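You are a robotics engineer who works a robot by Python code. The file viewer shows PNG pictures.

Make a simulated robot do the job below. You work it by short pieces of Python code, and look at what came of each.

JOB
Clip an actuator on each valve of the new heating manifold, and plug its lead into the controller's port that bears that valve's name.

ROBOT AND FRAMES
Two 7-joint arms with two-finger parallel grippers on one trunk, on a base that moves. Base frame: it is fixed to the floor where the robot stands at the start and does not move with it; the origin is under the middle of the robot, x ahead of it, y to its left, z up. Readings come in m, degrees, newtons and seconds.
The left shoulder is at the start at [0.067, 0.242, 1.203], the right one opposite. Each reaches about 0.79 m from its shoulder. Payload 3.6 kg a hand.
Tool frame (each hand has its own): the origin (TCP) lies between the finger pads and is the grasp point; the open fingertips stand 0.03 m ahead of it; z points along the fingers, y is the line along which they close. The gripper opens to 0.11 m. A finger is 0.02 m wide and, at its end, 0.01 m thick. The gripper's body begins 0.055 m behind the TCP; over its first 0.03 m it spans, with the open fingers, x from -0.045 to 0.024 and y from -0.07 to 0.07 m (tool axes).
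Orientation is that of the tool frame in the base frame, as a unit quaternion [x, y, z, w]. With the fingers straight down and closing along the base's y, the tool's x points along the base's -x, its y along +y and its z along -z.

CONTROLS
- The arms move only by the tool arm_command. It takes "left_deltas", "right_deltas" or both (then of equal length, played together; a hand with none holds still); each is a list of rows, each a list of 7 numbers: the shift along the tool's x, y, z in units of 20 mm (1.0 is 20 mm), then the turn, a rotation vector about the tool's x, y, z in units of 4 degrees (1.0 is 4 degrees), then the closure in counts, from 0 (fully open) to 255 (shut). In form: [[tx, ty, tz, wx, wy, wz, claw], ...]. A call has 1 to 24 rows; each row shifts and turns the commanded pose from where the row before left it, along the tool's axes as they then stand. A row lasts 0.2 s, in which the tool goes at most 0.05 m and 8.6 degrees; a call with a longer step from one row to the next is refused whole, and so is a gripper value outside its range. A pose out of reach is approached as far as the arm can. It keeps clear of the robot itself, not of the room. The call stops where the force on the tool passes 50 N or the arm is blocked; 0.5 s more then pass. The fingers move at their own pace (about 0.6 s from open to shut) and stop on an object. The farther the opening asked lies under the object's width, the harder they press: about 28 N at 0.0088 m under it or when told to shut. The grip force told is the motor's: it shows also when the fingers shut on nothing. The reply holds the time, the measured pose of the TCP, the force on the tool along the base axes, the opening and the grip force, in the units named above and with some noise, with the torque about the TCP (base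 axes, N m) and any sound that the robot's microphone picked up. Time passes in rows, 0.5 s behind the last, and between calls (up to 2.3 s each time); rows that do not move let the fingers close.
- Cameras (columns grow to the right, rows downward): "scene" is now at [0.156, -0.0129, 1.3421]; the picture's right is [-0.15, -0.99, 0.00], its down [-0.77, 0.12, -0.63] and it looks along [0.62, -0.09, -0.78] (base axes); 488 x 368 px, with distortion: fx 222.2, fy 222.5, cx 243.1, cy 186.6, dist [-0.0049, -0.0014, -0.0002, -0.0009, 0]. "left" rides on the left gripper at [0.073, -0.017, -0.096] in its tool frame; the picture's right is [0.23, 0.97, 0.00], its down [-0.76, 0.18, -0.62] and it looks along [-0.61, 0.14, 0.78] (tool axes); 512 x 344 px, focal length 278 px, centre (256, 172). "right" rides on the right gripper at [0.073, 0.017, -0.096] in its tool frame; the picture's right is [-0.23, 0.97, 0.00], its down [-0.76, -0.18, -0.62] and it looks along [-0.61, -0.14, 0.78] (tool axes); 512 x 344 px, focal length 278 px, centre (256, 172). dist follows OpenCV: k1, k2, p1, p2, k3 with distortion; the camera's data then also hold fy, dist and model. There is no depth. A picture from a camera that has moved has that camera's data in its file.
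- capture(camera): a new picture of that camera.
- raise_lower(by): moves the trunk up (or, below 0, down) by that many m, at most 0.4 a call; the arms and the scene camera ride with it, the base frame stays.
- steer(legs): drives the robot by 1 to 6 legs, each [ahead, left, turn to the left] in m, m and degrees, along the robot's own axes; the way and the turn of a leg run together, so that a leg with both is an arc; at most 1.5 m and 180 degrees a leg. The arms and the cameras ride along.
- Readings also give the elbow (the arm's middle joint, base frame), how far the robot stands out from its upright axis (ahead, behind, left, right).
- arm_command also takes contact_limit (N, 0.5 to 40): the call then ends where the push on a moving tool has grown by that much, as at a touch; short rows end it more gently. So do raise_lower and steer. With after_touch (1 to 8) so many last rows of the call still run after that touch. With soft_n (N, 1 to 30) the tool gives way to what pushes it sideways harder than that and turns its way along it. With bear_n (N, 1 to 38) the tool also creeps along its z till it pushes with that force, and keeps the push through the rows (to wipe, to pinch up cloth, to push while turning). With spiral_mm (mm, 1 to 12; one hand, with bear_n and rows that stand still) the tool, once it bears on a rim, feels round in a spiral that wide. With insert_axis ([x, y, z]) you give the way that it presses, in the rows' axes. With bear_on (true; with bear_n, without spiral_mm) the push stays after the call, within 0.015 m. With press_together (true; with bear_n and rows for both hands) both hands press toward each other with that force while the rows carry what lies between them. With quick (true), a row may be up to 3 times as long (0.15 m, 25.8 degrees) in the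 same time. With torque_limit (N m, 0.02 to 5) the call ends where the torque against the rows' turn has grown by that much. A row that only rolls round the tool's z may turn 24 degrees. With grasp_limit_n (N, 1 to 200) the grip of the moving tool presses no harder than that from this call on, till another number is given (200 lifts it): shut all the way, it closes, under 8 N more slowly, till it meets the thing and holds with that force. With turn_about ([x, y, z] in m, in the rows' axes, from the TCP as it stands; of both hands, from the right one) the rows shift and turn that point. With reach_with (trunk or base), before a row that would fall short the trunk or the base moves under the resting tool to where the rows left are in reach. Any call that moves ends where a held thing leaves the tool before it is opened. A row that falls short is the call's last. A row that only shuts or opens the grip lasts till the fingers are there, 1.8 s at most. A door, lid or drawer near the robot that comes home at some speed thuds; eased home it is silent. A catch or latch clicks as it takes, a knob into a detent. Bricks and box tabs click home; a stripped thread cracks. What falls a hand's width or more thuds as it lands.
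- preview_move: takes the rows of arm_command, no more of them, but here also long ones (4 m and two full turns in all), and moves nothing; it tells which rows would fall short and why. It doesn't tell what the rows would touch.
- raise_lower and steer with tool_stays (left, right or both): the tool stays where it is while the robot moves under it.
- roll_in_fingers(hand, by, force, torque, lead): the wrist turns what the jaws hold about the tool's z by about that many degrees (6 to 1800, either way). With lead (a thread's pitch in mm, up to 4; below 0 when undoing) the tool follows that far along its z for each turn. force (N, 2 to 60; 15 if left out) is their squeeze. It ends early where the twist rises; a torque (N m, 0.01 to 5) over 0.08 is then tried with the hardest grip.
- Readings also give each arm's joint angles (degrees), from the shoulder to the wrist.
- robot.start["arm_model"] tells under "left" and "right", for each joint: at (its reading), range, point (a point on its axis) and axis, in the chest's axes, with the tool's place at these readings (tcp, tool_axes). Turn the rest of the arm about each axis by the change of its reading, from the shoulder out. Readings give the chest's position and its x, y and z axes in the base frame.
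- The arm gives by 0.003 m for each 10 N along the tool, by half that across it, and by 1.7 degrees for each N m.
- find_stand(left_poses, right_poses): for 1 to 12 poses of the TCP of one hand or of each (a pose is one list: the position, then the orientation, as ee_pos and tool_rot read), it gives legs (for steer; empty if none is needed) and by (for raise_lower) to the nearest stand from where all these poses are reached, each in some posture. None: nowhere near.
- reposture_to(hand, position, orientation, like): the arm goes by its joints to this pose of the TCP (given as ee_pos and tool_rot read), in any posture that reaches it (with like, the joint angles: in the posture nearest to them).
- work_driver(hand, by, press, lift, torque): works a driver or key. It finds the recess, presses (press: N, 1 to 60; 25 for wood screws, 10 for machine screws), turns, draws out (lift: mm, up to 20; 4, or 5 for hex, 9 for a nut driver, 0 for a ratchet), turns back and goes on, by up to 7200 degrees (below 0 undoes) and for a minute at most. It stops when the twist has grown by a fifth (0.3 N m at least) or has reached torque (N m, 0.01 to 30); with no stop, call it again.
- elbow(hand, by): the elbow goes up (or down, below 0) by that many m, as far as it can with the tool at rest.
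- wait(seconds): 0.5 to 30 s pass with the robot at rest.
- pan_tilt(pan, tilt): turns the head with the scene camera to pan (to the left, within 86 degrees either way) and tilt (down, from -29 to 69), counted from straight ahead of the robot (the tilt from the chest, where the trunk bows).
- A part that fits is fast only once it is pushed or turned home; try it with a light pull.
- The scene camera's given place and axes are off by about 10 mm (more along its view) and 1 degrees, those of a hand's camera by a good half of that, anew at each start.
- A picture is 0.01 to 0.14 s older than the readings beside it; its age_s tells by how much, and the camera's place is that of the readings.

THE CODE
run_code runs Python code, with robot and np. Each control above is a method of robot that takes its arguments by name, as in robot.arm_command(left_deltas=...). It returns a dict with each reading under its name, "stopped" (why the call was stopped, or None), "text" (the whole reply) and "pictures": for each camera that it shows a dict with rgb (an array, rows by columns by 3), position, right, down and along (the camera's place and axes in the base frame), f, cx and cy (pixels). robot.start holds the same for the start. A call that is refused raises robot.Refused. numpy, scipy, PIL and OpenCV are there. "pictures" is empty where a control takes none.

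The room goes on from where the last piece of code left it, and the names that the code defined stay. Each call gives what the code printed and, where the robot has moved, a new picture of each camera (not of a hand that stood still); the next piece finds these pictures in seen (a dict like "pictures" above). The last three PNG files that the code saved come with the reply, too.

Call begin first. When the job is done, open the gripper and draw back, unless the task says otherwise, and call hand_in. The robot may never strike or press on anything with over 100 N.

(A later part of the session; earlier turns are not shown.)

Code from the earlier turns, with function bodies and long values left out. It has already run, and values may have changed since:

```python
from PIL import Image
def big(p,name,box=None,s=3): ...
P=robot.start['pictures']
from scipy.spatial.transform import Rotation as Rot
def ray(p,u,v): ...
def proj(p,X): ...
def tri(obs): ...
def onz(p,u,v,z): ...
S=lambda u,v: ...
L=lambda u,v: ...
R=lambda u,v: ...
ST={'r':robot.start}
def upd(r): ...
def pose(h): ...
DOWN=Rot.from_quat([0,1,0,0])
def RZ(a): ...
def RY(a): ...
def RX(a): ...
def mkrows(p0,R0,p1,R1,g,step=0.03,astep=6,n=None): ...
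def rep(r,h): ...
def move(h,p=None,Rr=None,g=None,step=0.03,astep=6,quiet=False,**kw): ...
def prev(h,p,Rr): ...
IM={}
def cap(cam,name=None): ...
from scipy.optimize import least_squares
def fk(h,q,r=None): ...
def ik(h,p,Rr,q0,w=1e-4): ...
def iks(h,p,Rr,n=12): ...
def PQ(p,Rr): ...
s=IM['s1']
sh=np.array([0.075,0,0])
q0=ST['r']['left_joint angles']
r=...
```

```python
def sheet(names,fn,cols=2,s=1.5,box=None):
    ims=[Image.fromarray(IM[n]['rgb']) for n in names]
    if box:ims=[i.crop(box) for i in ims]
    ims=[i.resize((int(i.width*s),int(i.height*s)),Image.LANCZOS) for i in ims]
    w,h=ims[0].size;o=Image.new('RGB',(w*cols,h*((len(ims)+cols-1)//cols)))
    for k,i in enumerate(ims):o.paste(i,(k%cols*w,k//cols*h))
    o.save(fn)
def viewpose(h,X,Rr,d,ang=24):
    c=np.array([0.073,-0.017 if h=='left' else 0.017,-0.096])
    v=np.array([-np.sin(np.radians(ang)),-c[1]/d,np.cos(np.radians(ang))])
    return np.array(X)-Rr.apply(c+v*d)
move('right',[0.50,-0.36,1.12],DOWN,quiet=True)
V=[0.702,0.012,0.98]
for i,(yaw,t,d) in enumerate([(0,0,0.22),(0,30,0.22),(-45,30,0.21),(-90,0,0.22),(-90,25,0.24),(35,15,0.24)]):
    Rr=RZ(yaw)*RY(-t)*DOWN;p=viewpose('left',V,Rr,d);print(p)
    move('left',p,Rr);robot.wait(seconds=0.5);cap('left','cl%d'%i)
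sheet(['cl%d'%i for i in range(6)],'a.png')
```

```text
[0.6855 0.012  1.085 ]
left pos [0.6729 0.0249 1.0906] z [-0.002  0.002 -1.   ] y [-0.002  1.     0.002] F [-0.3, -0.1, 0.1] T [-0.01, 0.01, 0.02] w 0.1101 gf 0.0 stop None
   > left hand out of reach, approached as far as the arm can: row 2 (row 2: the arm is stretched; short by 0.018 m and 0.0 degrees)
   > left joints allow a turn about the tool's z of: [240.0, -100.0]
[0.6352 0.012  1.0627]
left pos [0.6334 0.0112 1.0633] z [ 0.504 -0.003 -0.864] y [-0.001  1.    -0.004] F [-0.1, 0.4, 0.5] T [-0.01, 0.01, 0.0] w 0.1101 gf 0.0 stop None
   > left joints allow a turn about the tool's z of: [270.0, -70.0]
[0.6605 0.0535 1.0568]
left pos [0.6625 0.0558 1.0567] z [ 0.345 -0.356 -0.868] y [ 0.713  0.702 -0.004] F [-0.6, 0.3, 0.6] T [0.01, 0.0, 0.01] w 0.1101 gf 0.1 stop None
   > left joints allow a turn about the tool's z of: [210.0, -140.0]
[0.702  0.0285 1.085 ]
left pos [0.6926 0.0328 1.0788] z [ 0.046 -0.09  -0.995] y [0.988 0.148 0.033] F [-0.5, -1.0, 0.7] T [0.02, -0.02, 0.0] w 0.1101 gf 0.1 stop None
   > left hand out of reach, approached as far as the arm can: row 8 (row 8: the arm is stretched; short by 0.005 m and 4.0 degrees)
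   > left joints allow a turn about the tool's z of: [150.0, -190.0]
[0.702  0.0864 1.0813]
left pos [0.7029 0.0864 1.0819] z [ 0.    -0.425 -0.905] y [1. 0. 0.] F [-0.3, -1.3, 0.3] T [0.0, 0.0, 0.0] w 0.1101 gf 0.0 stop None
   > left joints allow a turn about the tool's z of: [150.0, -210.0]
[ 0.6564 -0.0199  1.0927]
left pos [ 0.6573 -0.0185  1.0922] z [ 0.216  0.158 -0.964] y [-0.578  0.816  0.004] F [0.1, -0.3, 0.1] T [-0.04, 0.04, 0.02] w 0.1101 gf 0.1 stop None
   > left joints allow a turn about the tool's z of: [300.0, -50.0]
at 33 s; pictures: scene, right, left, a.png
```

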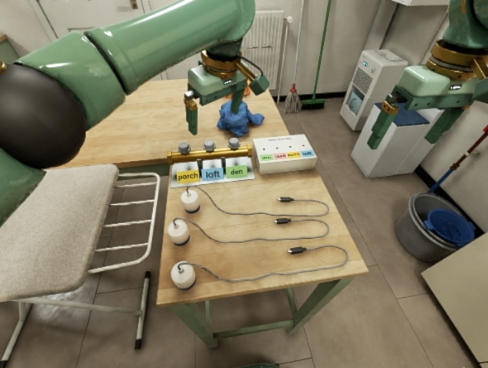

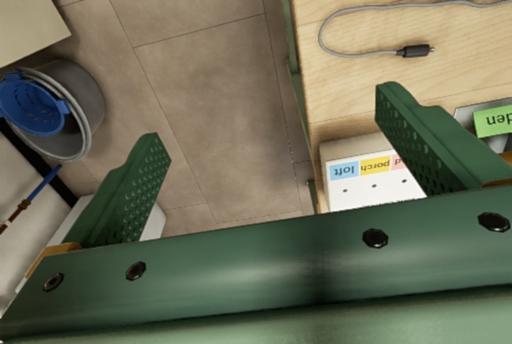

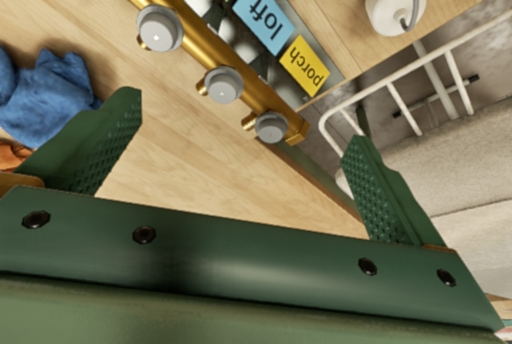

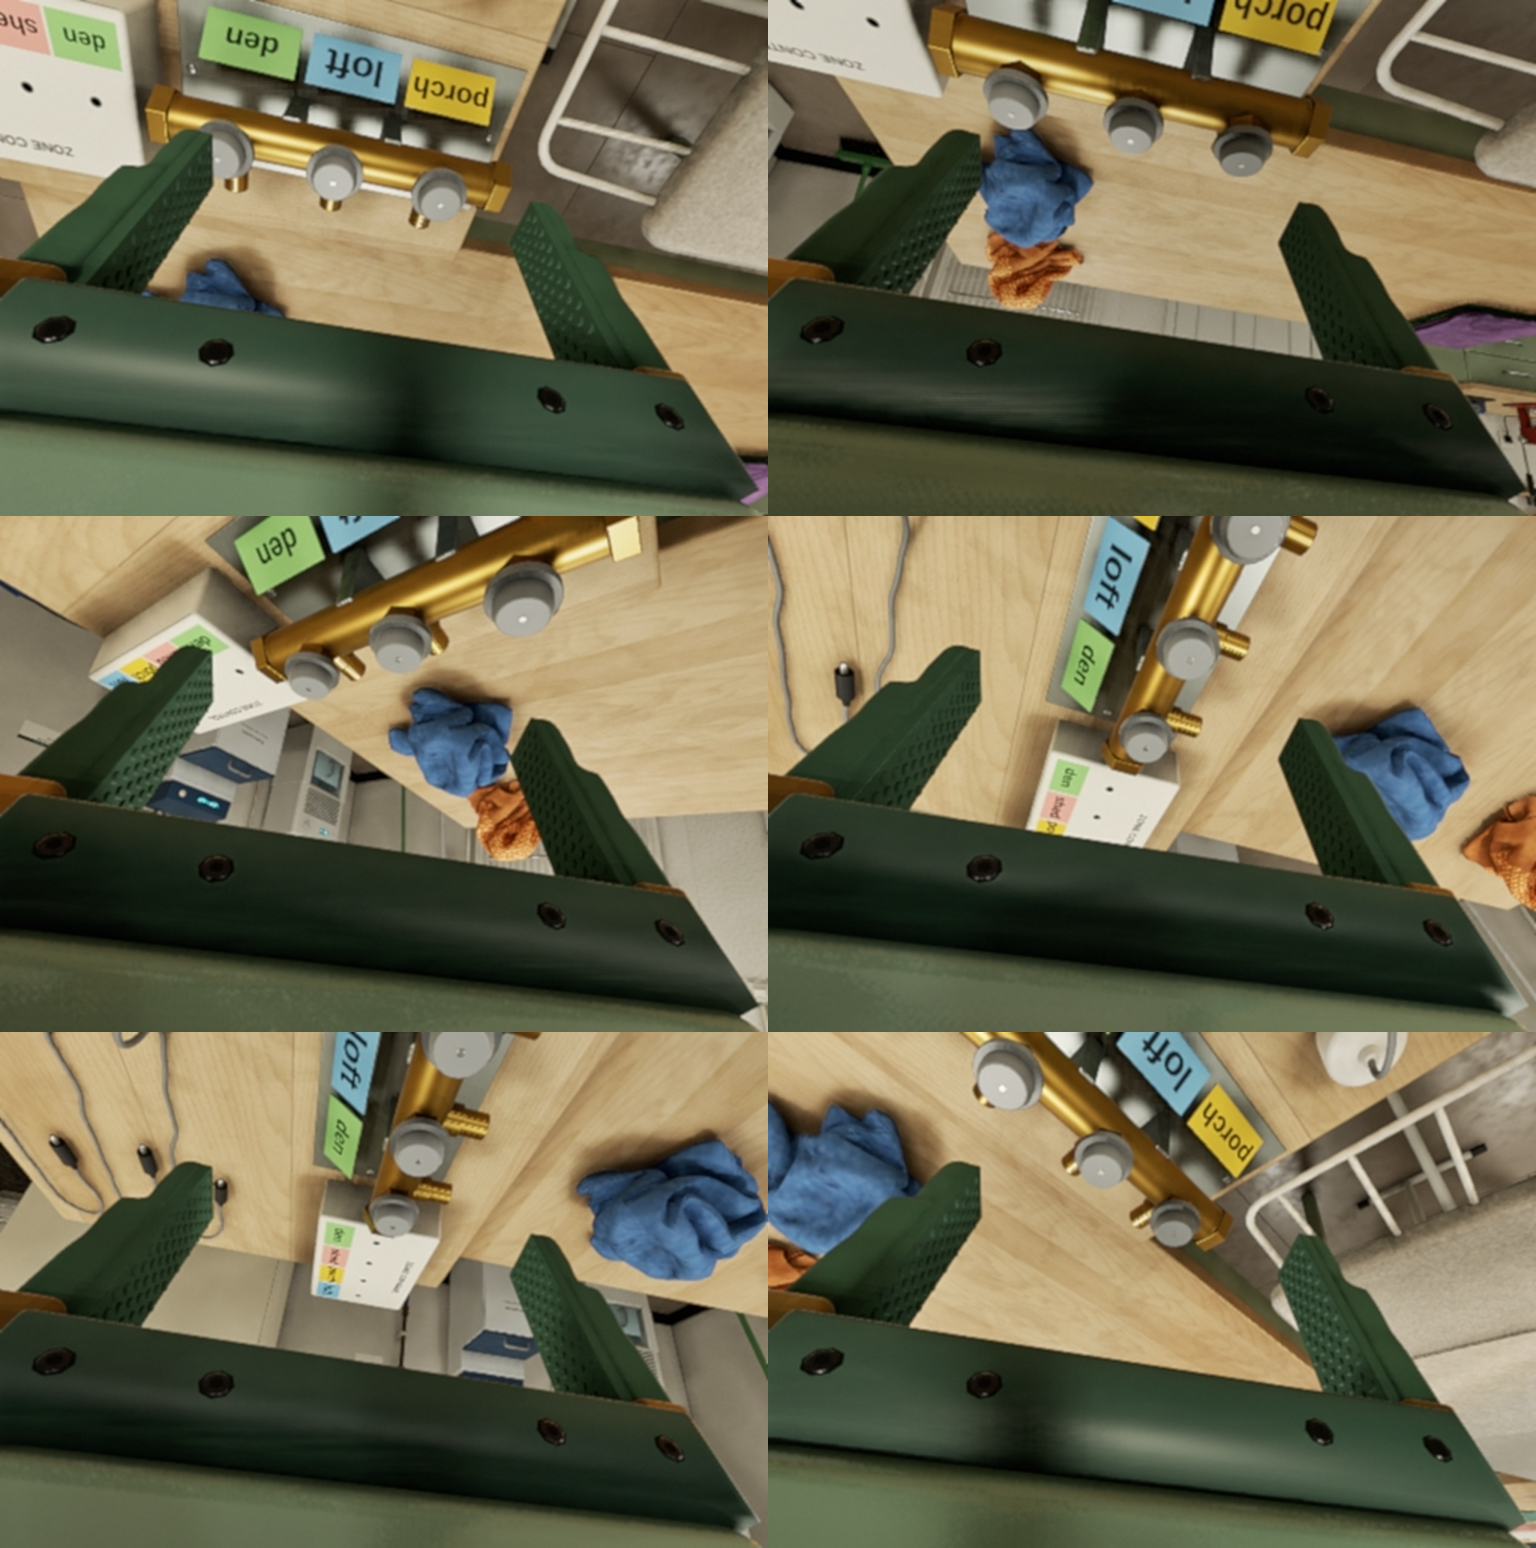

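```python
move('left',[0.56,0.16,1.12],RZ(-30)*RY(-15)*DOWN,quiet=True)
C=[0.71,-0.21,0.936]
for i,(yaw,t,d) in enumerate([(0,10,0.23),(0,35,0.21),(45,25,0.22),(90,10,0.23),(-40,15,0.24),(0,0,0.30)]):
    Rr=RZ(yaw)*RY(-t)*DOWN;p=viewpose('right',C,Rr,d,26);print(p)
    if i==5:p=np.array([0.62,-0.15,1.12])
    move('right',p,Rr);robot.wait(seconds=0.5);cap('right','cr%d'%i)
sheet(['cr%d'%i for i in range(6)],'a.png')
```

```text
[ 0.6634 -0.21    1.0402]
right pos [ 0.6661 -0.2118  1.0419] z [ 0.169 -0.001 -0.986] y [0.006 1.    0.001] F [-0.3, -0.3, 0.4] T [0.0, 0.0, 0.01] w 0.1099 gf 0.1 stop None
   > right joints allow a turn about the tool's z of: [100.0, -260.0]
[ 0.6412 -0.21    1.001 ]
right pos [ 0.6395 -0.2092  1.0002] z [ 0.578  0.001 -0.816] y [-0.004  1.    -0.001] F [-0.1, 0.3, -0.7] T [0.0, 0.0, -0.04] w 0.1099 gf 0.1 stop None
   > right joints allow a turn about the tool's z of: [90.0, -260.0]
[ 0.6646 -0.2554  1.0183]
right pos [ 0.665  -0.2563  1.0186] z [ 0.296  0.296 -0.908] y [-0.708  0.707 -0.   ] F [0.6, 0.1, -0.3] T [0.04, 0.02, 0.02] w 0.1099 gf 0.0 stop None
   > right joints allow a turn about the tool's z of: [160.0, -190.0]
[ 0.71   -0.2566  1.0402]
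right pos [ 0.7096 -0.2572  1.0408] z [ 0.004  0.176 -0.984] y [-1.    -0.005 -0.005] F [-0.5, 0.2, 0.5] T [0.02, 0.0, -0.03] w 0.1099 gf 0.1 stop None
   > right joints allow a turn about the tool's z of: [220.0, -130.0]
[ 0.6624 -0.1701  1.0433]
right pos [ 0.6642 -0.1705  1.0421] z [ 0.192 -0.168 -0.967] y [ 0.651  0.759 -0.003] F [-0.7, -0.3, -0.3] T [0.0, 0.01, 0.01] w 0.1099 gf 0.0 stop None
   > right joints allow a turn about the tool's z of: [70.0, -310.0]
[ 0.6515 -0.21    1.1096]
right pos [ 0.6191 -0.1491  1.1203] z [ 0.002 -0.004 -1.   ] y [-0.004  1.    -0.004] F [-1.3, 0.1, 0.9] T [0.01, -0.01, -0.01] w 0.1099 gf 0.1 stop None
   > right joints allow a turn about the tool's z of: [110.0, -290.0]
at 54 s; pictures: scene, right, left, a.png
```

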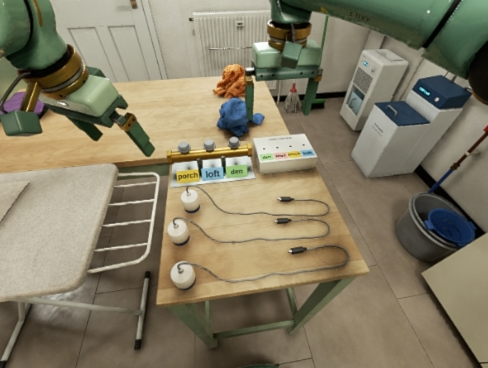

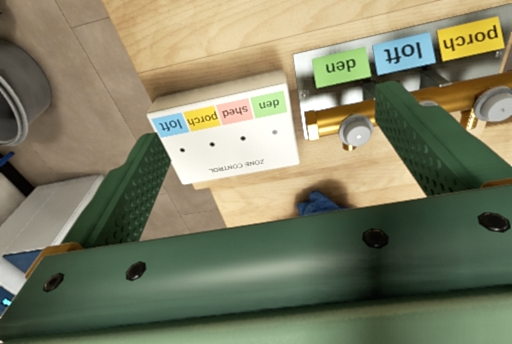

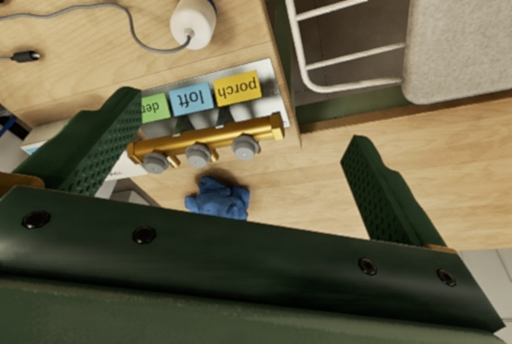

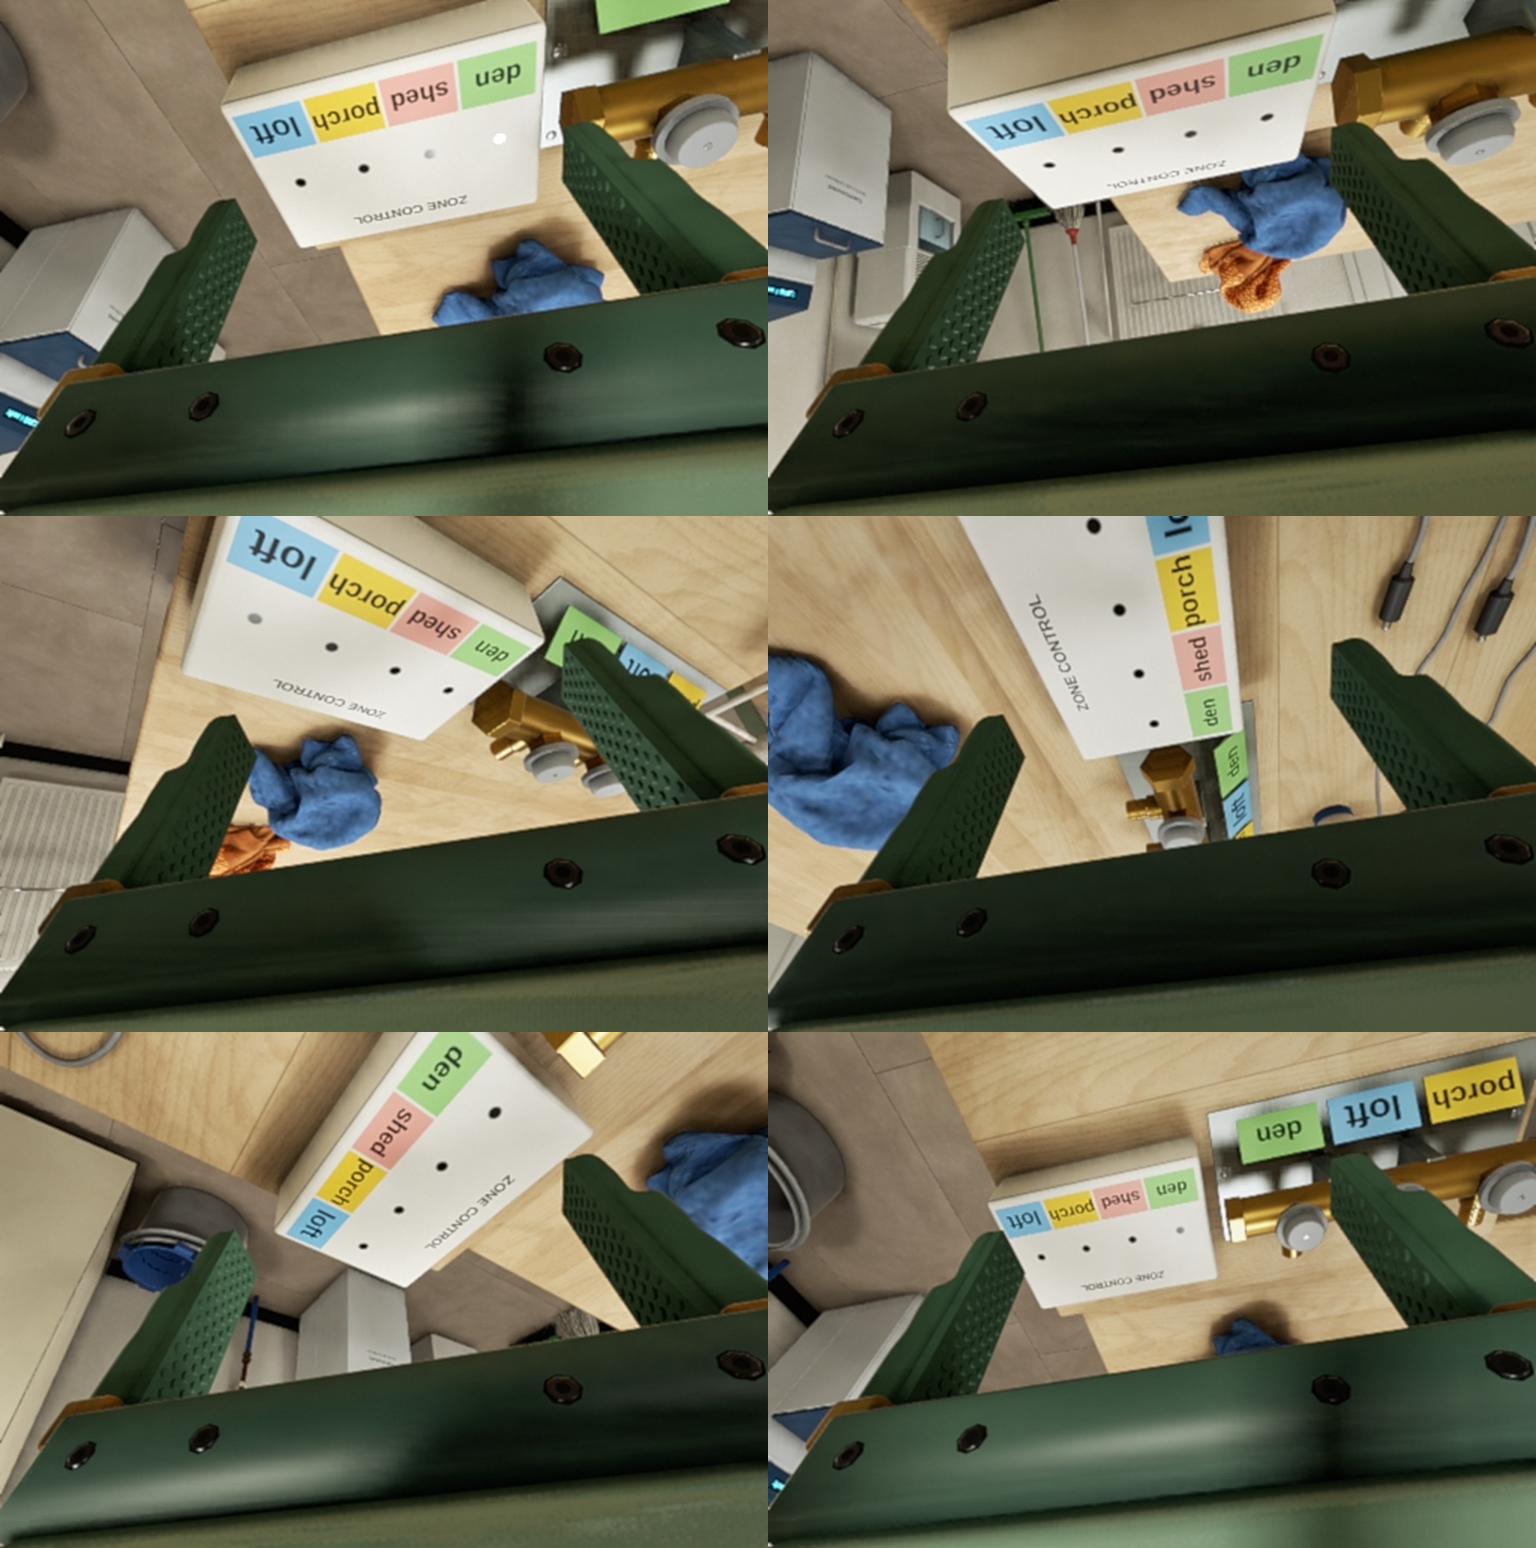

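```python
raw={'cl0':dict(Vden=(216,160),Vloft=(333,183),Vporch=(440,206),Pden=(96,101),Pshed=(27,87)),
'cl1':dict(Vden=(1011,116),Vloft=(1130,141),Vporch=(1241,166),Pden=(872,22)),
'cl2':dict(Vden=(309,689),Vloft=(398,659),Vporch=(522,620),Pden=(239,672)),
'cl3':dict(Vden=(1145,748),Vloft=(1189,659),Vporch=(1255,530),Pden=(1109,789),Pshed=(1097,817)),
'cl4':dict(Vden=(393,1227),Vloft=(418,1159),Vporch=(460,1052),Pden=(376,1243),Pshed=(370,1263),Pporch=(364,1280),Ploft=(360,1295)),
'cl5':dict(Vden=(1002,1088),Vloft=(1100,1172),Vporch=(1173,1235)),
'cr0':dict(Ploft=(301,182),Pporch=(364,168),Pshed=(430,154),Pden=(499,139),Vden=(708,147)),
'cr1':dict(Ploft=(1049,165),Pporch=(1118,149),Pshed=(1190,134),Pden=(1267,117),Vden=(1482,152)),
'cr2':dict(Ploft=(255,619),Pporch=(332,647),Pshed=(395,670),Pden=(448,690),Vden=(549,771)),
'cr3':dict(Ploft=(1094,526),Pporch=(1119,610),Pshed=(1139,673),Pden=(1154,723)),
'cr4':dict(Ploft=(363,1246),Pporch=(399,1210),Pshed=(441,1166),Pden=(495,1112)),
'cr5':dict(Ploft=(1041,1257),Pporch=(1086,1248),Pshed=(1132,1239),Pden=(1180,1230),Vden=(1305,1237),Vporch=(1520,1195))}
def blob(p,u,v,r=6):
    g=p['rgb'].astype(float).mean(2);x0,y0=int(u),int(v)
    w=g[y0-r:y0+r+1,x0-r:x0+r+1];d=np.abs(w-np.median(w));d=np.clip(d-0.3*d.max(),0,None)
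    yy,xx=np.mgrid[y0-r:y0+r+1,x0-r:x0+r+1]
    return (d*xx).sum()/d.sum()+.5,(d*yy).sum()/d.sum()+.5
OBS=[]
for n,d in raw.items():
    for k,(u,v) in d.items():
        u=(u%768+.5)/1.5;v=(v%516+.5)/1.5
        if k[0]=='P':
            uu,vv=blob(IM[n],u,v,5)
            if abs(uu-u)+abs(vv-v)<1.5:u,v=uu,vv
        OBS.append((n,k,u,v))
CAL={'left':np.zeros(6),'right':np.zeros(6),'scene':np.zeros(6)}
def cal(p,c=None,e=None):
    c=CAL[p['cam']] if c is None else c
    if e is not None:c=c+e
    M=np.array([p['right'],p['down'],p['along']]).T
    M2=Rot.from_matrix(M).as_matrix()@Rot.from_rotvec(c[3:]).as_matrix()
    q=dict(p);q['position']=np.array(p['position'])+M@c[:3];q['right'],q['down'],q['along']=M2.T
    return q
def BA(OBS):
    keys=sorted({o[1] for o in OBS});views=sorted({o[0] for o in OBS})
    X0=np.array([tri([(IM[n],u,v) for n,k,u,v in OBS if k==kk])[0] for kk in keys])
    def f(x):
        c={'left':x[:6],'right':x[6:12]};X=x[12:12+3*len(keys)].reshape(-1,3);E=x[12+3*len(keys):].reshape(-1,6)
        cams={n:cal(IM[n],c[IM[n]['cam']],E[i]) for i,n in enumerate(views)}
        res=[(proj(cams[n],X[keys.index(k)])-[u,v])/0.4 for n,k,u,v in OBS]
        pr=np.array([.004]*3+[.01]*3);pe=np.array([.0003]*3+[.0012]*3)
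        return np.r_[np.concatenate(res),x[:6]/pr,x[6:12]/pr,(E/pe).ravel()]
    s=least_squares(f,np.r_[np.zeros(12),X0.ravel(),np.zeros(6*len(views))],x_scale=0.001)
    sd=np.sqrt(np.diag(np.linalg.inv(s.jac.T@s.jac)))
    print('rms px',np.sqrt(np.mean(s.fun[:2*len(OBS)]**2))*0.4,'cost',2*s.cost,len(OBS)*2)
    print('left',s.x[:6],sd[:6]);print('right',s.x[6:12],sd[6:12])
    X=s.x[12:12+3*len(keys)].reshape(-1,3)
    for i,k in enumerate(keys):print(k,X[i],sd[12+3*i:15+3*i],X0[i])
    CAL['left']=s.x[:6];CAL['right']=s.x[6:12]
    return dict(zip(keys,X))
W=BA(OBS)
```

```text
rms px 0.39217760787728073 cost 149.44035322745532 114
left [ 0.0074  0.     -0.0037 -0.0001 -0.0114 -0.0056] [0.0008 0.0011 0.0008 0.0026 0.0025 0.0027]
right [-0.0057 -0.0006  0.0025 -0.0098  0.0047  0.0008] [0.001  0.0012 0.0009 0.0032 0.0034 0.003 ]
Pden [ 0.7316 -0.156   0.9083] [0.0003 0.0003 0.0008] [ 0.7291 -0.1529  0.9098]
Ploft [ 0.732  -0.2812  0.9082] [0.0004 0.0005 0.001 ] [ 0.7316 -0.2787  0.9058]
Pporch [ 0.7317 -0.2395  0.9084] [0.0004 0.0004 0.0009] [ 0.7304 -0.2362  0.9069]
Pshed [ 0.7316 -0.198   0.9085] [0.0003 0.0004 0.0009] [ 0.7296 -0.1946  0.9083]
Vden [ 0.7326 -0.0635  0.9508] [0.0003 0.0003 0.0008] [ 0.7291 -0.0627  0.9537]
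Vloft [0.7321 0.009  0.9499] [0.0003 0.0003 0.0009] [0.7302 0.0061 0.9524]
Vporch [0.7319 0.0811 0.9506] [0.0004 0.0004 0.0009] [0.7286 0.0774 0.955 ]
at 54 s; pictures: none, as the robot has not moved
```

```python
from PIL import ImageDraw
def overlay(p,fn,pts=(),lines=(),box=None,s=3,calib=True,ret=False):
    q=cal(p) if calib else p
    box=box or (0,0,p['rgb'].shape[1],p['rgb'].shape[0]);box=tuple(int(b) for b in box)
    im=Image.fromarray(p['rgb']).crop(box);im=im.resize((int(im.width*s),int(im.height*s)),Image.BICUBIC);d=ImageDraw.Draw(im)
    T=lambda X:tuple((proj(q,X)-box[:2])*s)
    for X in pts:
        u,v=T(X);d.ellipse([u-2,v-2,u+2,v+2],fill=(255,0,0))
    for l in lines:d.line([T(X) for X in l],fill=(255,0,255),width=1)
    if ret:return im
    im.save(fn)
def tool2w(p,X):return p['tcp']+p['R'].apply(X)
def fl(p,w=0.11):return [[tool2w(p,[x,sg*w/2,z]) for x,z in((-.01,-.02),(-.01,.03),(.01,.03),(.01,-.02))] for sg in(1,-1)]
def stack(ims,fn,cols=1):
    w=max(i.width for i in ims);h=max(i.height for i in ims);o=Image.new('RGB',(w*cols,h*((len(ims)+cols-1)//cols)))
    for k,i in enumerate(ims):o.paste(i,(k%cols*w,k//cols*h))
    o.save(fn)
stack([overlay(IM[n],None,lines=fl(IM[n]),box=(60,60,460,240),ret=True) for n in('cl1','cr0')],'a.png')
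move('right',[0.52,-0.30,1.10],DOWN,quiet=True)
A0=[0.51,0.095,0.88]
for i,(yaw,t,d) in enumerate([(0,-10,0.32),(-80,25,0.28)]):
    Rr=RZ(yaw)*RY(-t)*DOWN;p=viewpose('left',A0,Rr,d,26);print(p)
    move('left',p,Rr);robot.wait(seconds=0.5);cap('left','al%d'%i)
sheet(['al0','al1'],'b.png',1,3,(0,0,512,250))
```

```text
[0.477  0.095  1.0804]
left pos [0.4768 0.0968 1.0825] z [-0.171  0.002 -0.985] y [0.    1.    0.002] F [-0.7, 0.3, 0.3] T [-0.01, -0.02, 0.03] w 0.1101 gf 0.0 stop None
   > left joints allow a turn about the tool's z of: [320.0, -100.0]
[0.4907 0.2042 1.0001]
left pos [0.4907 0.2032 0.9976] z [ 0.072 -0.419 -0.905] y [ 0.984  0.176 -0.003] F [0.7, 0.0, 0.3] T [0.0, -0.03, -0.01] w 0.1101 gf 0.1 stop None
   > left joints allow a turn about the tool's z of: [210.0, -170.0]
at 62 s; pictures: scene, right, left, a.png, b.png
```

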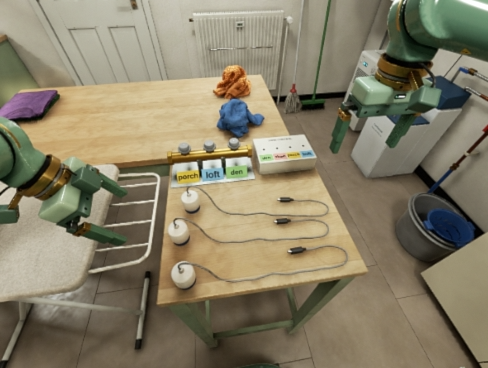

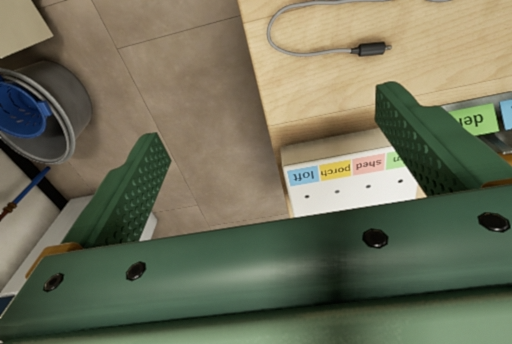

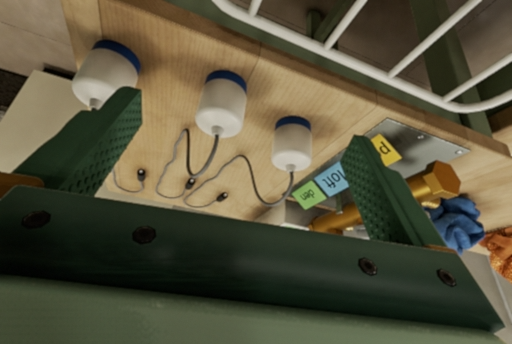

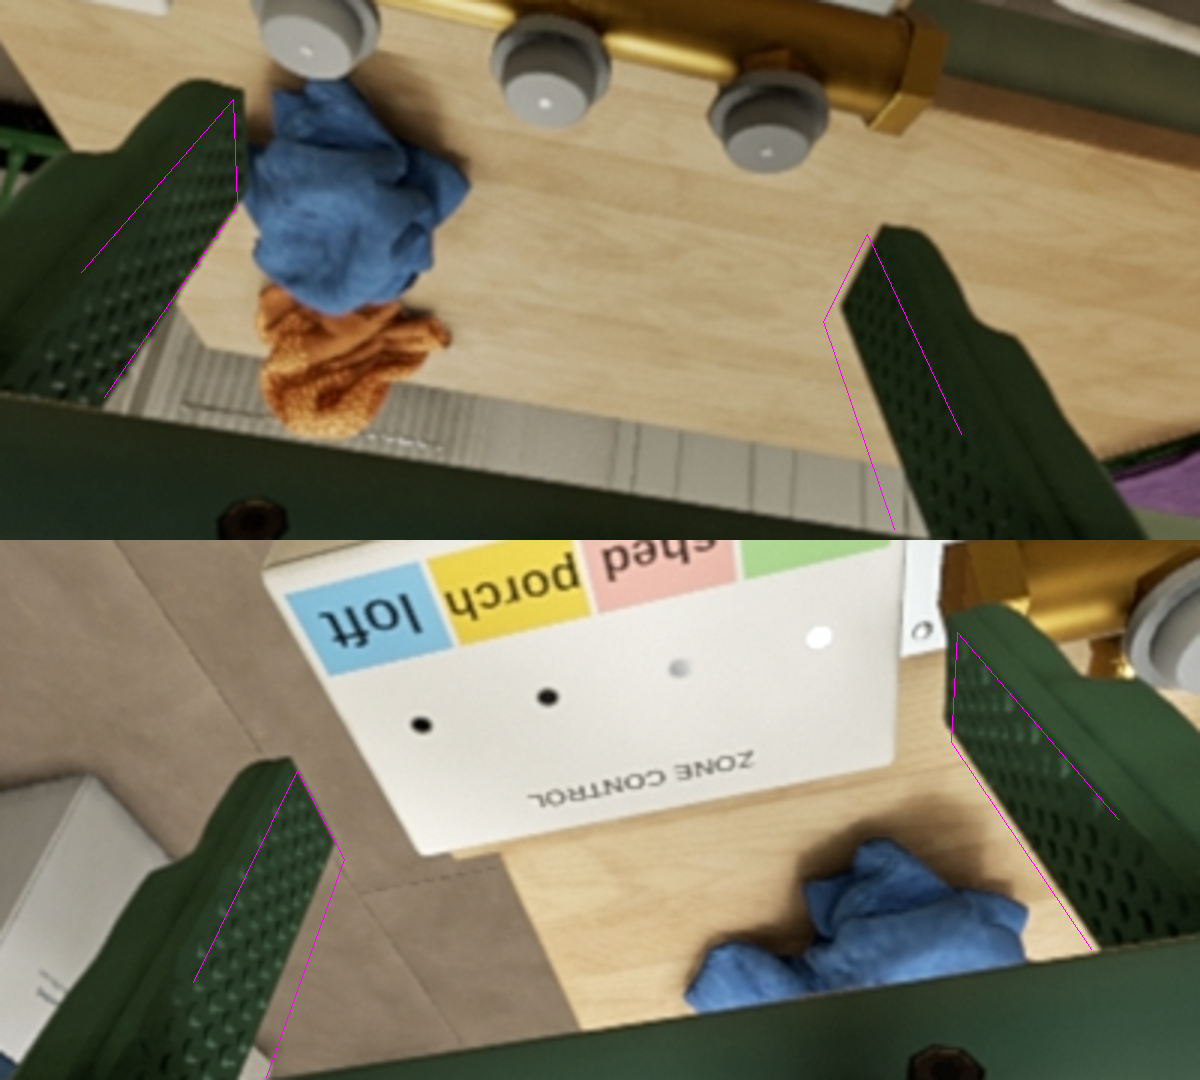

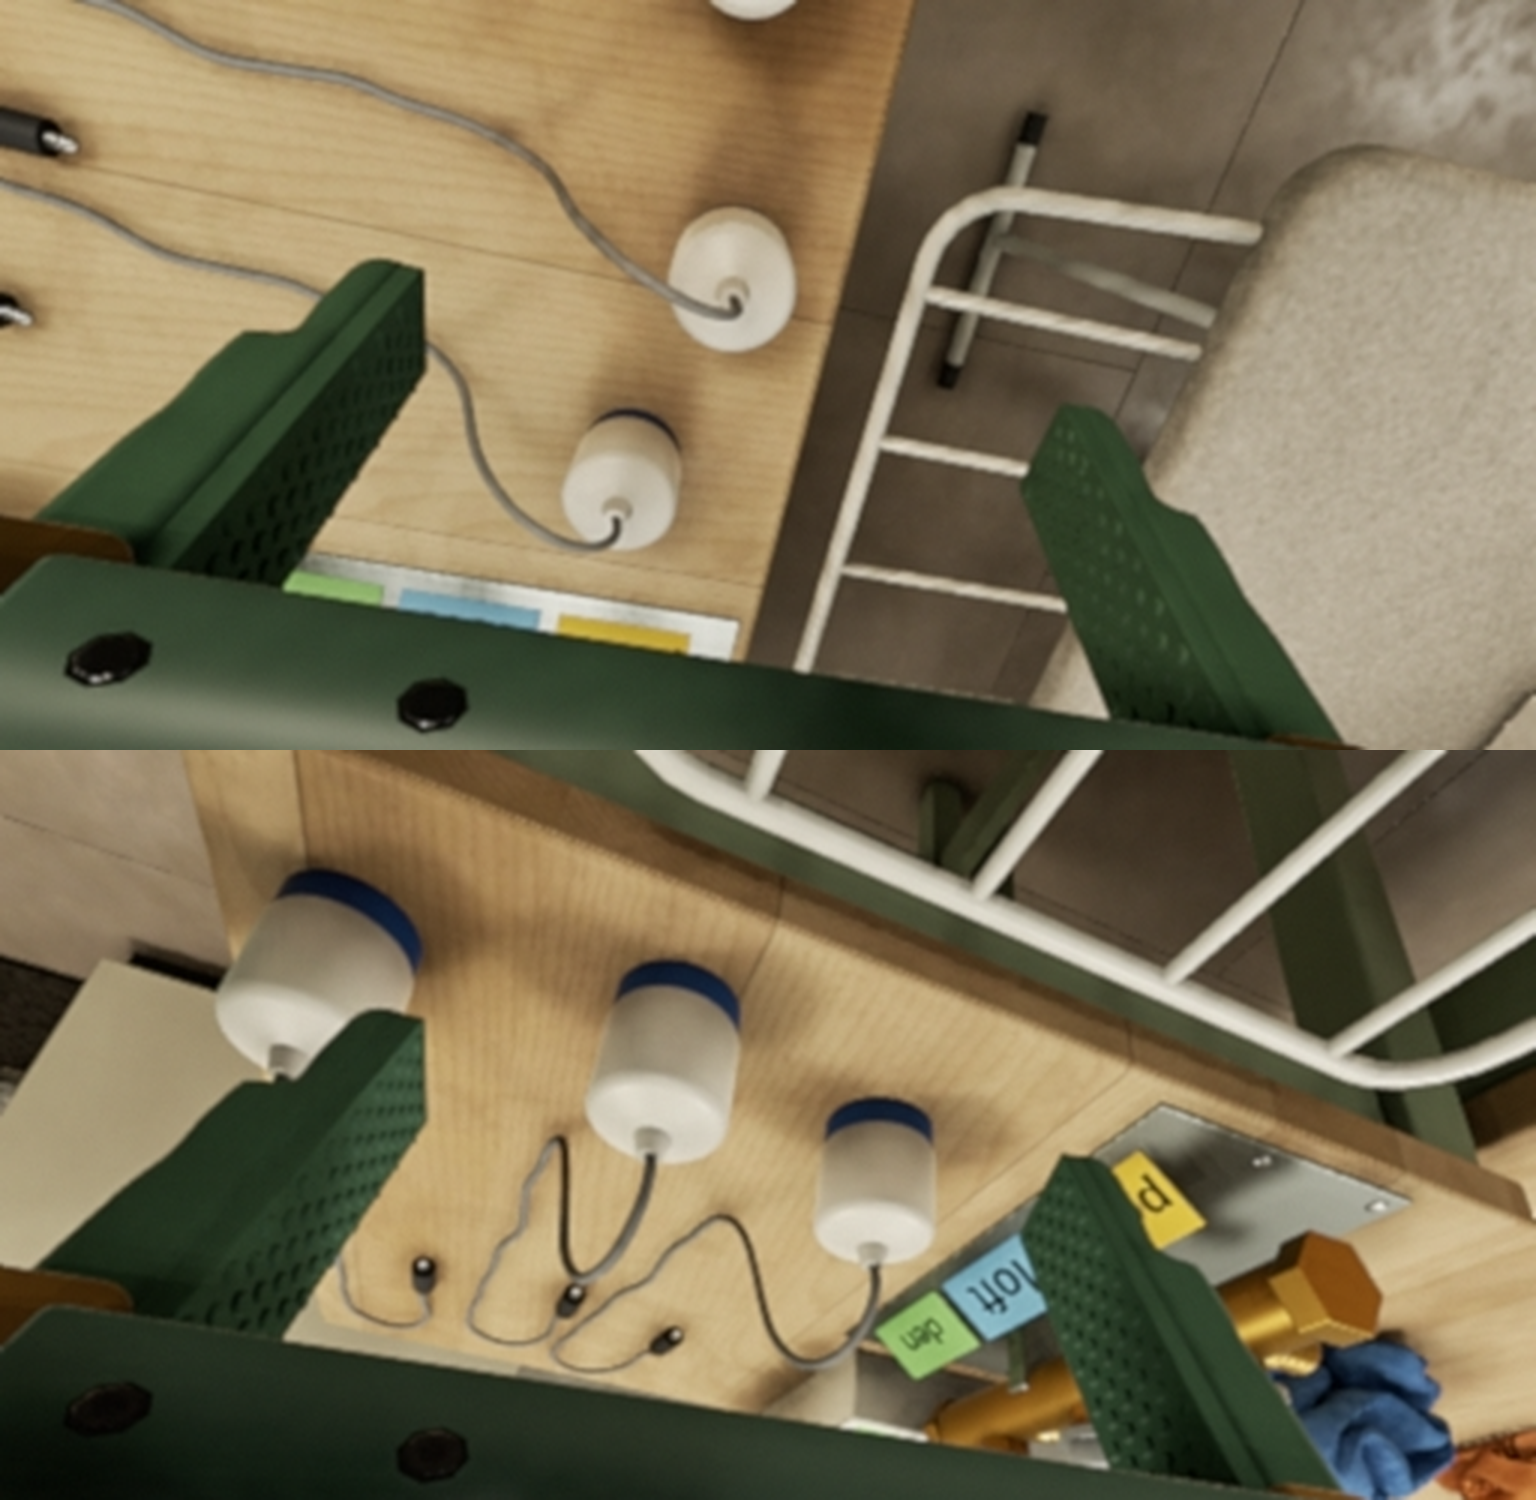

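```python
FING={'left':[((1,-1),(243,90)),((-1,-1),(246,187)),((1,1),(884,226)),((-1,1),(842,302))],
'right':[((1,1),(947,77)),((-1,1),(945,180)),((1,-1),(290,218)),((-1,-1),(336,303))]}
def nomcam(h):
    ps=[p for p in IM.values() if p['cam']==h and 'tcp' in p]
    q={k:np.mean([p['R'].inv().apply(p[k]) for p in ps],0) for k in('right','down','along')}
    q['position']=np.mean([p['R'].inv().apply(p['position']-p['tcp']) for p in ps],0)
    q.update(f=ps[0]['f'],cx=256.,cy=172.,cam=h);return q
NOM={h:nomcam(h) for h in('left','right')};print(NOM)
def BA(OBS):
    keys=sorted({o[1] for o in OBS});views=sorted({o[0] for o in OBS})
    X0=np.array([tri([(IM[n],u,v) for n,k,u,v in OBS if k==kk])[0] for kk in keys])
    def f(x):
        fg=x[-4:];x=x[:-4]
        c={'left':x[:6],'right':x[6:12]};X=x[12:12+3*len(keys)].reshape(-1,3);E=x[12+3*len(keys):].reshape(-1,6)
        cams={n:cal(IM[n],c[IM[n]['cam']],E[i]) for i,n in enumerate(views)}
        res=[(proj(cams[n],X[keys.index(k)])-[u,v])/0.45 for n,k,u,v in OBS]
        for h in c:
            q=cal(NOM[h],c[h])
            for (sx,sy),(u,v) in FING[h]:
                res.append((proj(q,[sx*(0.01+fg[0])+fg[3],sy*(0.055+fg[1]),0.03+fg[2]])-[60+u/3,60+v/3])/0.6)
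        pr=np.array([.004]*3+[.01]*3);pe=np.array([.0004]*3+[.0015]*3)
        return np.r_[np.concatenate(res),x[:6]/pr,x[6:12]/pr,(E/pe).ravel(),fg/[.001,.0005,.002,.0005]]
    s=least_squares(f,np.r_[np.zeros(12),X0.ravel(),np.zeros(6*len(views)+4)],x_scale=0.001)
    sd=np.sqrt(np.diag(np.linalg.inv(s.jac.T@s.jac)))
    print('rms px',np.sqrt(np.mean(s.fun[:2*len(OBS)]**2))*0.45,'cost',2*s.cost,len(OBS)*2,'finger',s.x[-4:],s.fun[2*len(OBS):2*len(OBS)+16]*.6)
    print('left',s.x[:6],sd[:6]);print('right',s.x[6:12],sd[6:12])
    X=s.x[12:12+3*len(keys)].reshape(-1,3)
    for i,k in enumerate(keys):print(k,X[i],sd[12+3*i:15+3*i])
    E=s.x[12+3*len(keys):-4].reshape(-1,6)
    for n,e in zip(views,E):print(n,np.round(e*1000,1))
    CAL['left']=s.x[:6];CAL['right']=s.x[6:12]
    return dict(zip(keys,X))
W=BA(OBS)
a0,a1=cal(IM['al0']),cal(IM['al1'])
gf=tri([(a0,617/3,517/3),(a1,874/3,(1262-750)/3)]);gm=tri([(a0,734/3,298/3),(a1,652/3,(1151-750)/3)]);print(gf,gm)
def circ(c,r,ax=(0,0,1),n=40):
    ax=np.array(ax,float);e1=np.cross(ax,[1,0.01,0.02]);e1/=np.linalg.norm(e1);e2=np.cross(ax,e1)
    return [np.array(c)+r*(np.cos(t)*e1+np.sin(t)*e2) for t in np.linspace(0,2*np.pi,n)]
ls=[]
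for g in(gf[0],gm[0]):
    ls+=[circ([g[0],g[1],g[2]-0.008],0.022),circ([g[0],g[1],g[2]-0.062],0.022)]
stack([overlay(IM['al0'],None,lines=ls,box=(150,40,350,200),s=5,ret=True),overlay(IM['al1'],None,lines=ls,box=(150,40,350,200),s=5,ret=True)],'a.png')
```

```text
{'left': {'right': array([0.2277, 0.9737, 0.0004]), 'down': array([-0.7619,  0.1784, -0.6226]), 'along': array([-0.6064,  0.1415,  0.7825]), 'position': array([ 0.0722, -0.017 , -0.096 ]), 'f': 278.3, 'cx': 256.0, 'cy': 172.0, 'cam': 'left'}, 'right': {'right': array([-0.2276,  0.9738, -0.0002]), 'down': array([-0.7612, -0.1781, -0.6236]), 'along': array([-0.6072, -0.1418,  0.7818]), 'position': array([ 0.0731,  0.0166, -0.0963]), 'f': 278.3, 'cx': 256.0, 'cy': 172.0, 'cam': 'right'}}
rms px 0.39469268175176875 cost 139.71140580362007 114 finger [-0.0008  0.0006  0.0008  0.0007] [ 0.0899 -0.4187  0.0343  0.1786 -0.6386 -0.5522 -0.4665  0.9038  0.4891  0.2513 -0.1119  0.0002  0.3207  0.4939 -0.5481 -0.5643]
left [ 0.0051  0.002  -0.0026  0.0037 -0.0083 -0.0004] [0.0004 0.0008 0.0008 0.002  0.0022 0.0018]
right [-0.004   0.0012  0.0018 -0.0063 -0.0001  0.0018] [0.0005 0.0009 0.0008 0.0029 0.0026 0.0017]
Pden [ 0.7313 -0.1556  0.9095] [0.0004 0.0003 0.0008]
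Ploft [ 0.7316 -0.2808  0.9092] [0.0004 0.0005 0.0009]
Pporch [ 0.7314 -0.239   0.9095] [0.0004 0.0004 0.0009]
Pshed [ 0.7313 -0.1975  0.9096] [0.0004 0.0004 0.0009]
Vden [ 0.7322 -0.0636  0.9525] [0.0003 0.0003 0.0008]
Vloft [0.7318 0.0081 0.9519] [0.0004 0.0004 0.0008]
Vporch [0.7317 0.0797 0.9528] [0.0004 0.0004 0.0008]
cl0 [-0.4  0.   0.1 -0.1 -1.2 -0.7]
cl1 [ 0.3 -0.2 -0.1  0.5  1.4  0.3]
cl2 [-0.  -0.  -0.1 -0.1 -0.1 -0.4]
cl3 [ 0.5 -0.1 -0.3 -0.3  1.8 -0.3]
cl4 [ 0.1  0.6  0.3 -1.2 -1.3  1. ]
cl5 [ 0.3 -0.3 -0.2  1.5  1.3 -0.1]
cr0 [ 0.2  0.   0.2 -0.2  0.5 -0.1]
cr1 [ 0.  -0.2  0.6  0.2 -0.8 -0.9]
cr2 [ 0.1  0.4 -0.7 -1.9  2.4  0.3]
cr3 [-0.2  0.3  0.1 -0.9 -0.3 -0.6]
cr4 [-0.3 -0.3 -0.   1.4 -1.2 -0.2]
cr5 [-0.1 -0.3  0.   1.6 -0.9  1.2]
(array([0.5792, 0.07  , 0.9159]), [[-0.0, 0.4], [-0.3, -0.2]]) (array([0.4899, 0.0964, 0.9157]), [[-0.2, 0.8], [-0.8, -0.4]])
at 62 s; pictures: a.png
```

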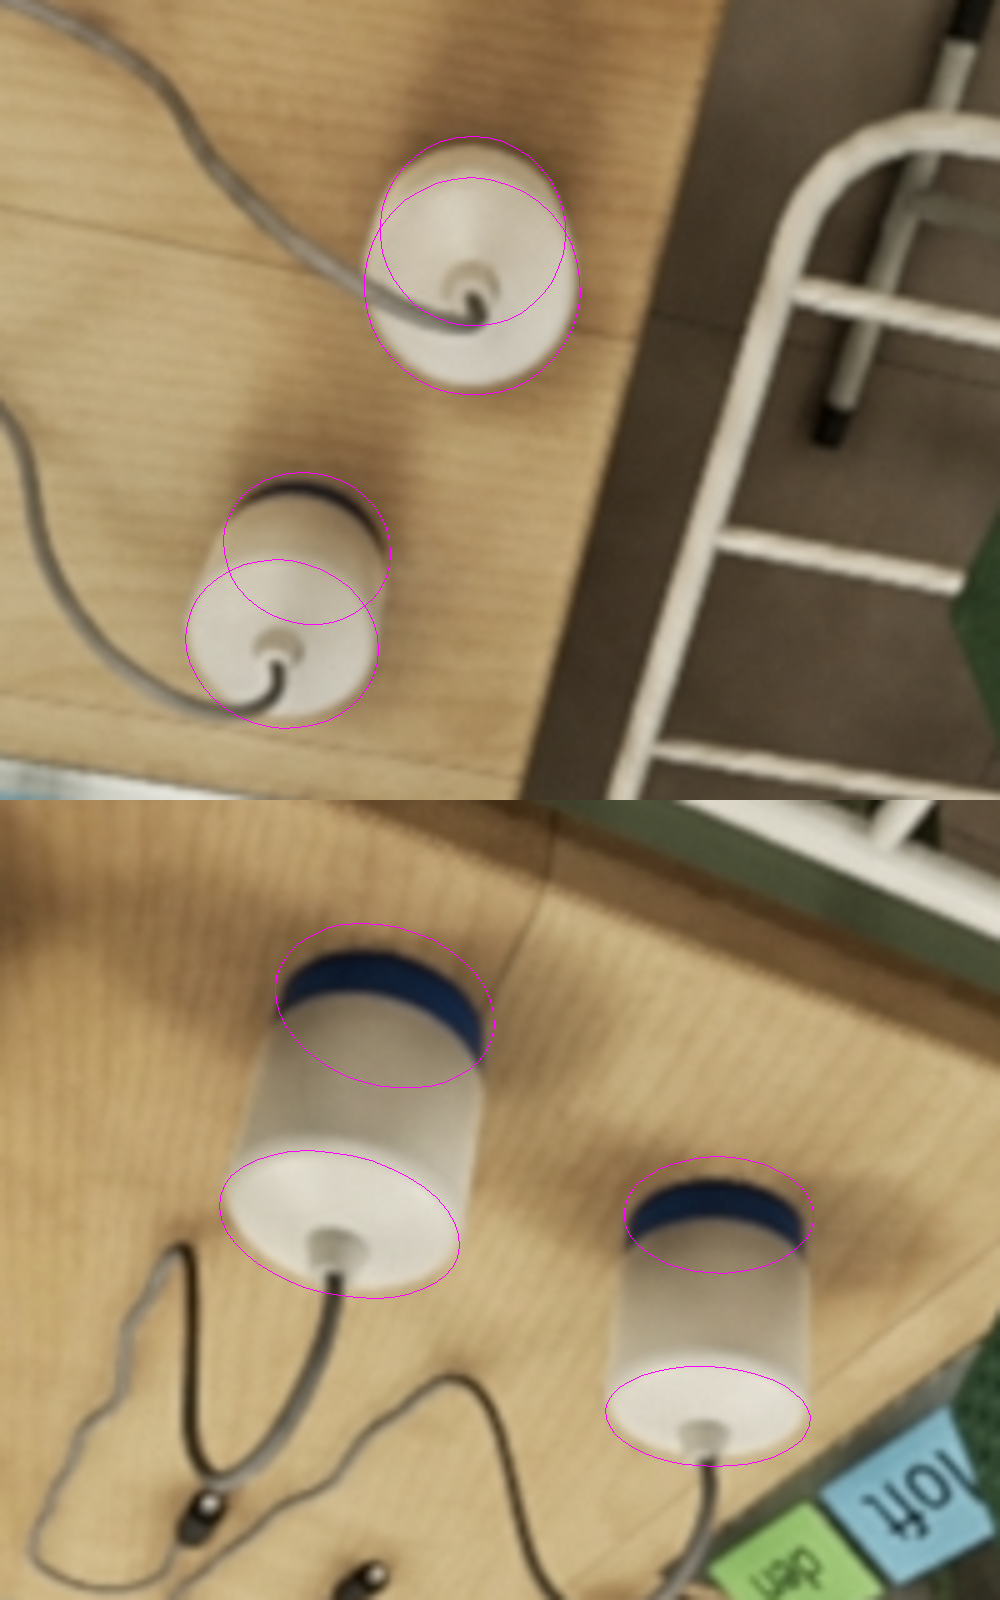

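```python
def fine(h,p,Rr,tol=0.0006,n=3,**kw):
    r=move(h,p,Rr,quiet=True,**kw)
    for i in range(n):
        if r['stopped']:break
        q,Rq=pose(h)
        if np.linalg.norm(q-p)<tol and np.degrees((Rq.inv()*Rr).magnitude())<0.3:break
        r=move(h,p,Rr,quiet=True,**kw)
    rep(r,h);return r
def cnt(w):return int(round(255*(1-w/0.11)))
Rg=RZ(-85)*RY(-25)*DOWN
def gpos(xy,Rr,zc=0.891):return np.array([xy[0],xy[1],zc])-Rr.apply([0,0,0.012])
AF=[0.5792,0.070]
pg=gpos(AF,Rg)
move('left',pg-Rg.apply([0,0,0.12]),Rg,g=cnt(0.068))
fine('left',pg-Rg.apply([0,0,0.05]),Rg)
p=cap('left','g1')
overlay(p,'a.png',lines=[circ(AF+[0.908],0.021),circ(AF+[0.860],0.020)],box=(100,0,420,230),s=3)
```

```text
left pos [0.5749 0.1241 1.0128] z [ 0.034 -0.419 -0.907] y [ 0.996  0.084 -0.001] F [0.0, -0.1, 0.5] T [-0.02, 0.02, -0.03] w 0.0679 gf 0.1 stop None
   > left joints allow a turn about the tool's z of: [200.0, -180.0]
left pos [0.5771 0.0957 0.9472] z [ 0.036 -0.42  -0.907] y [0.996 0.084 0.   ] F [0.0, 0.1, 0.3] T [0.04, 0.0, -0.01] w 0.0679 gf 0.1 stop None
   > left joints allow a turn about the tool's z of: [170.0, -180.0]
at 65 s; pictures: scene, left, a.png
```

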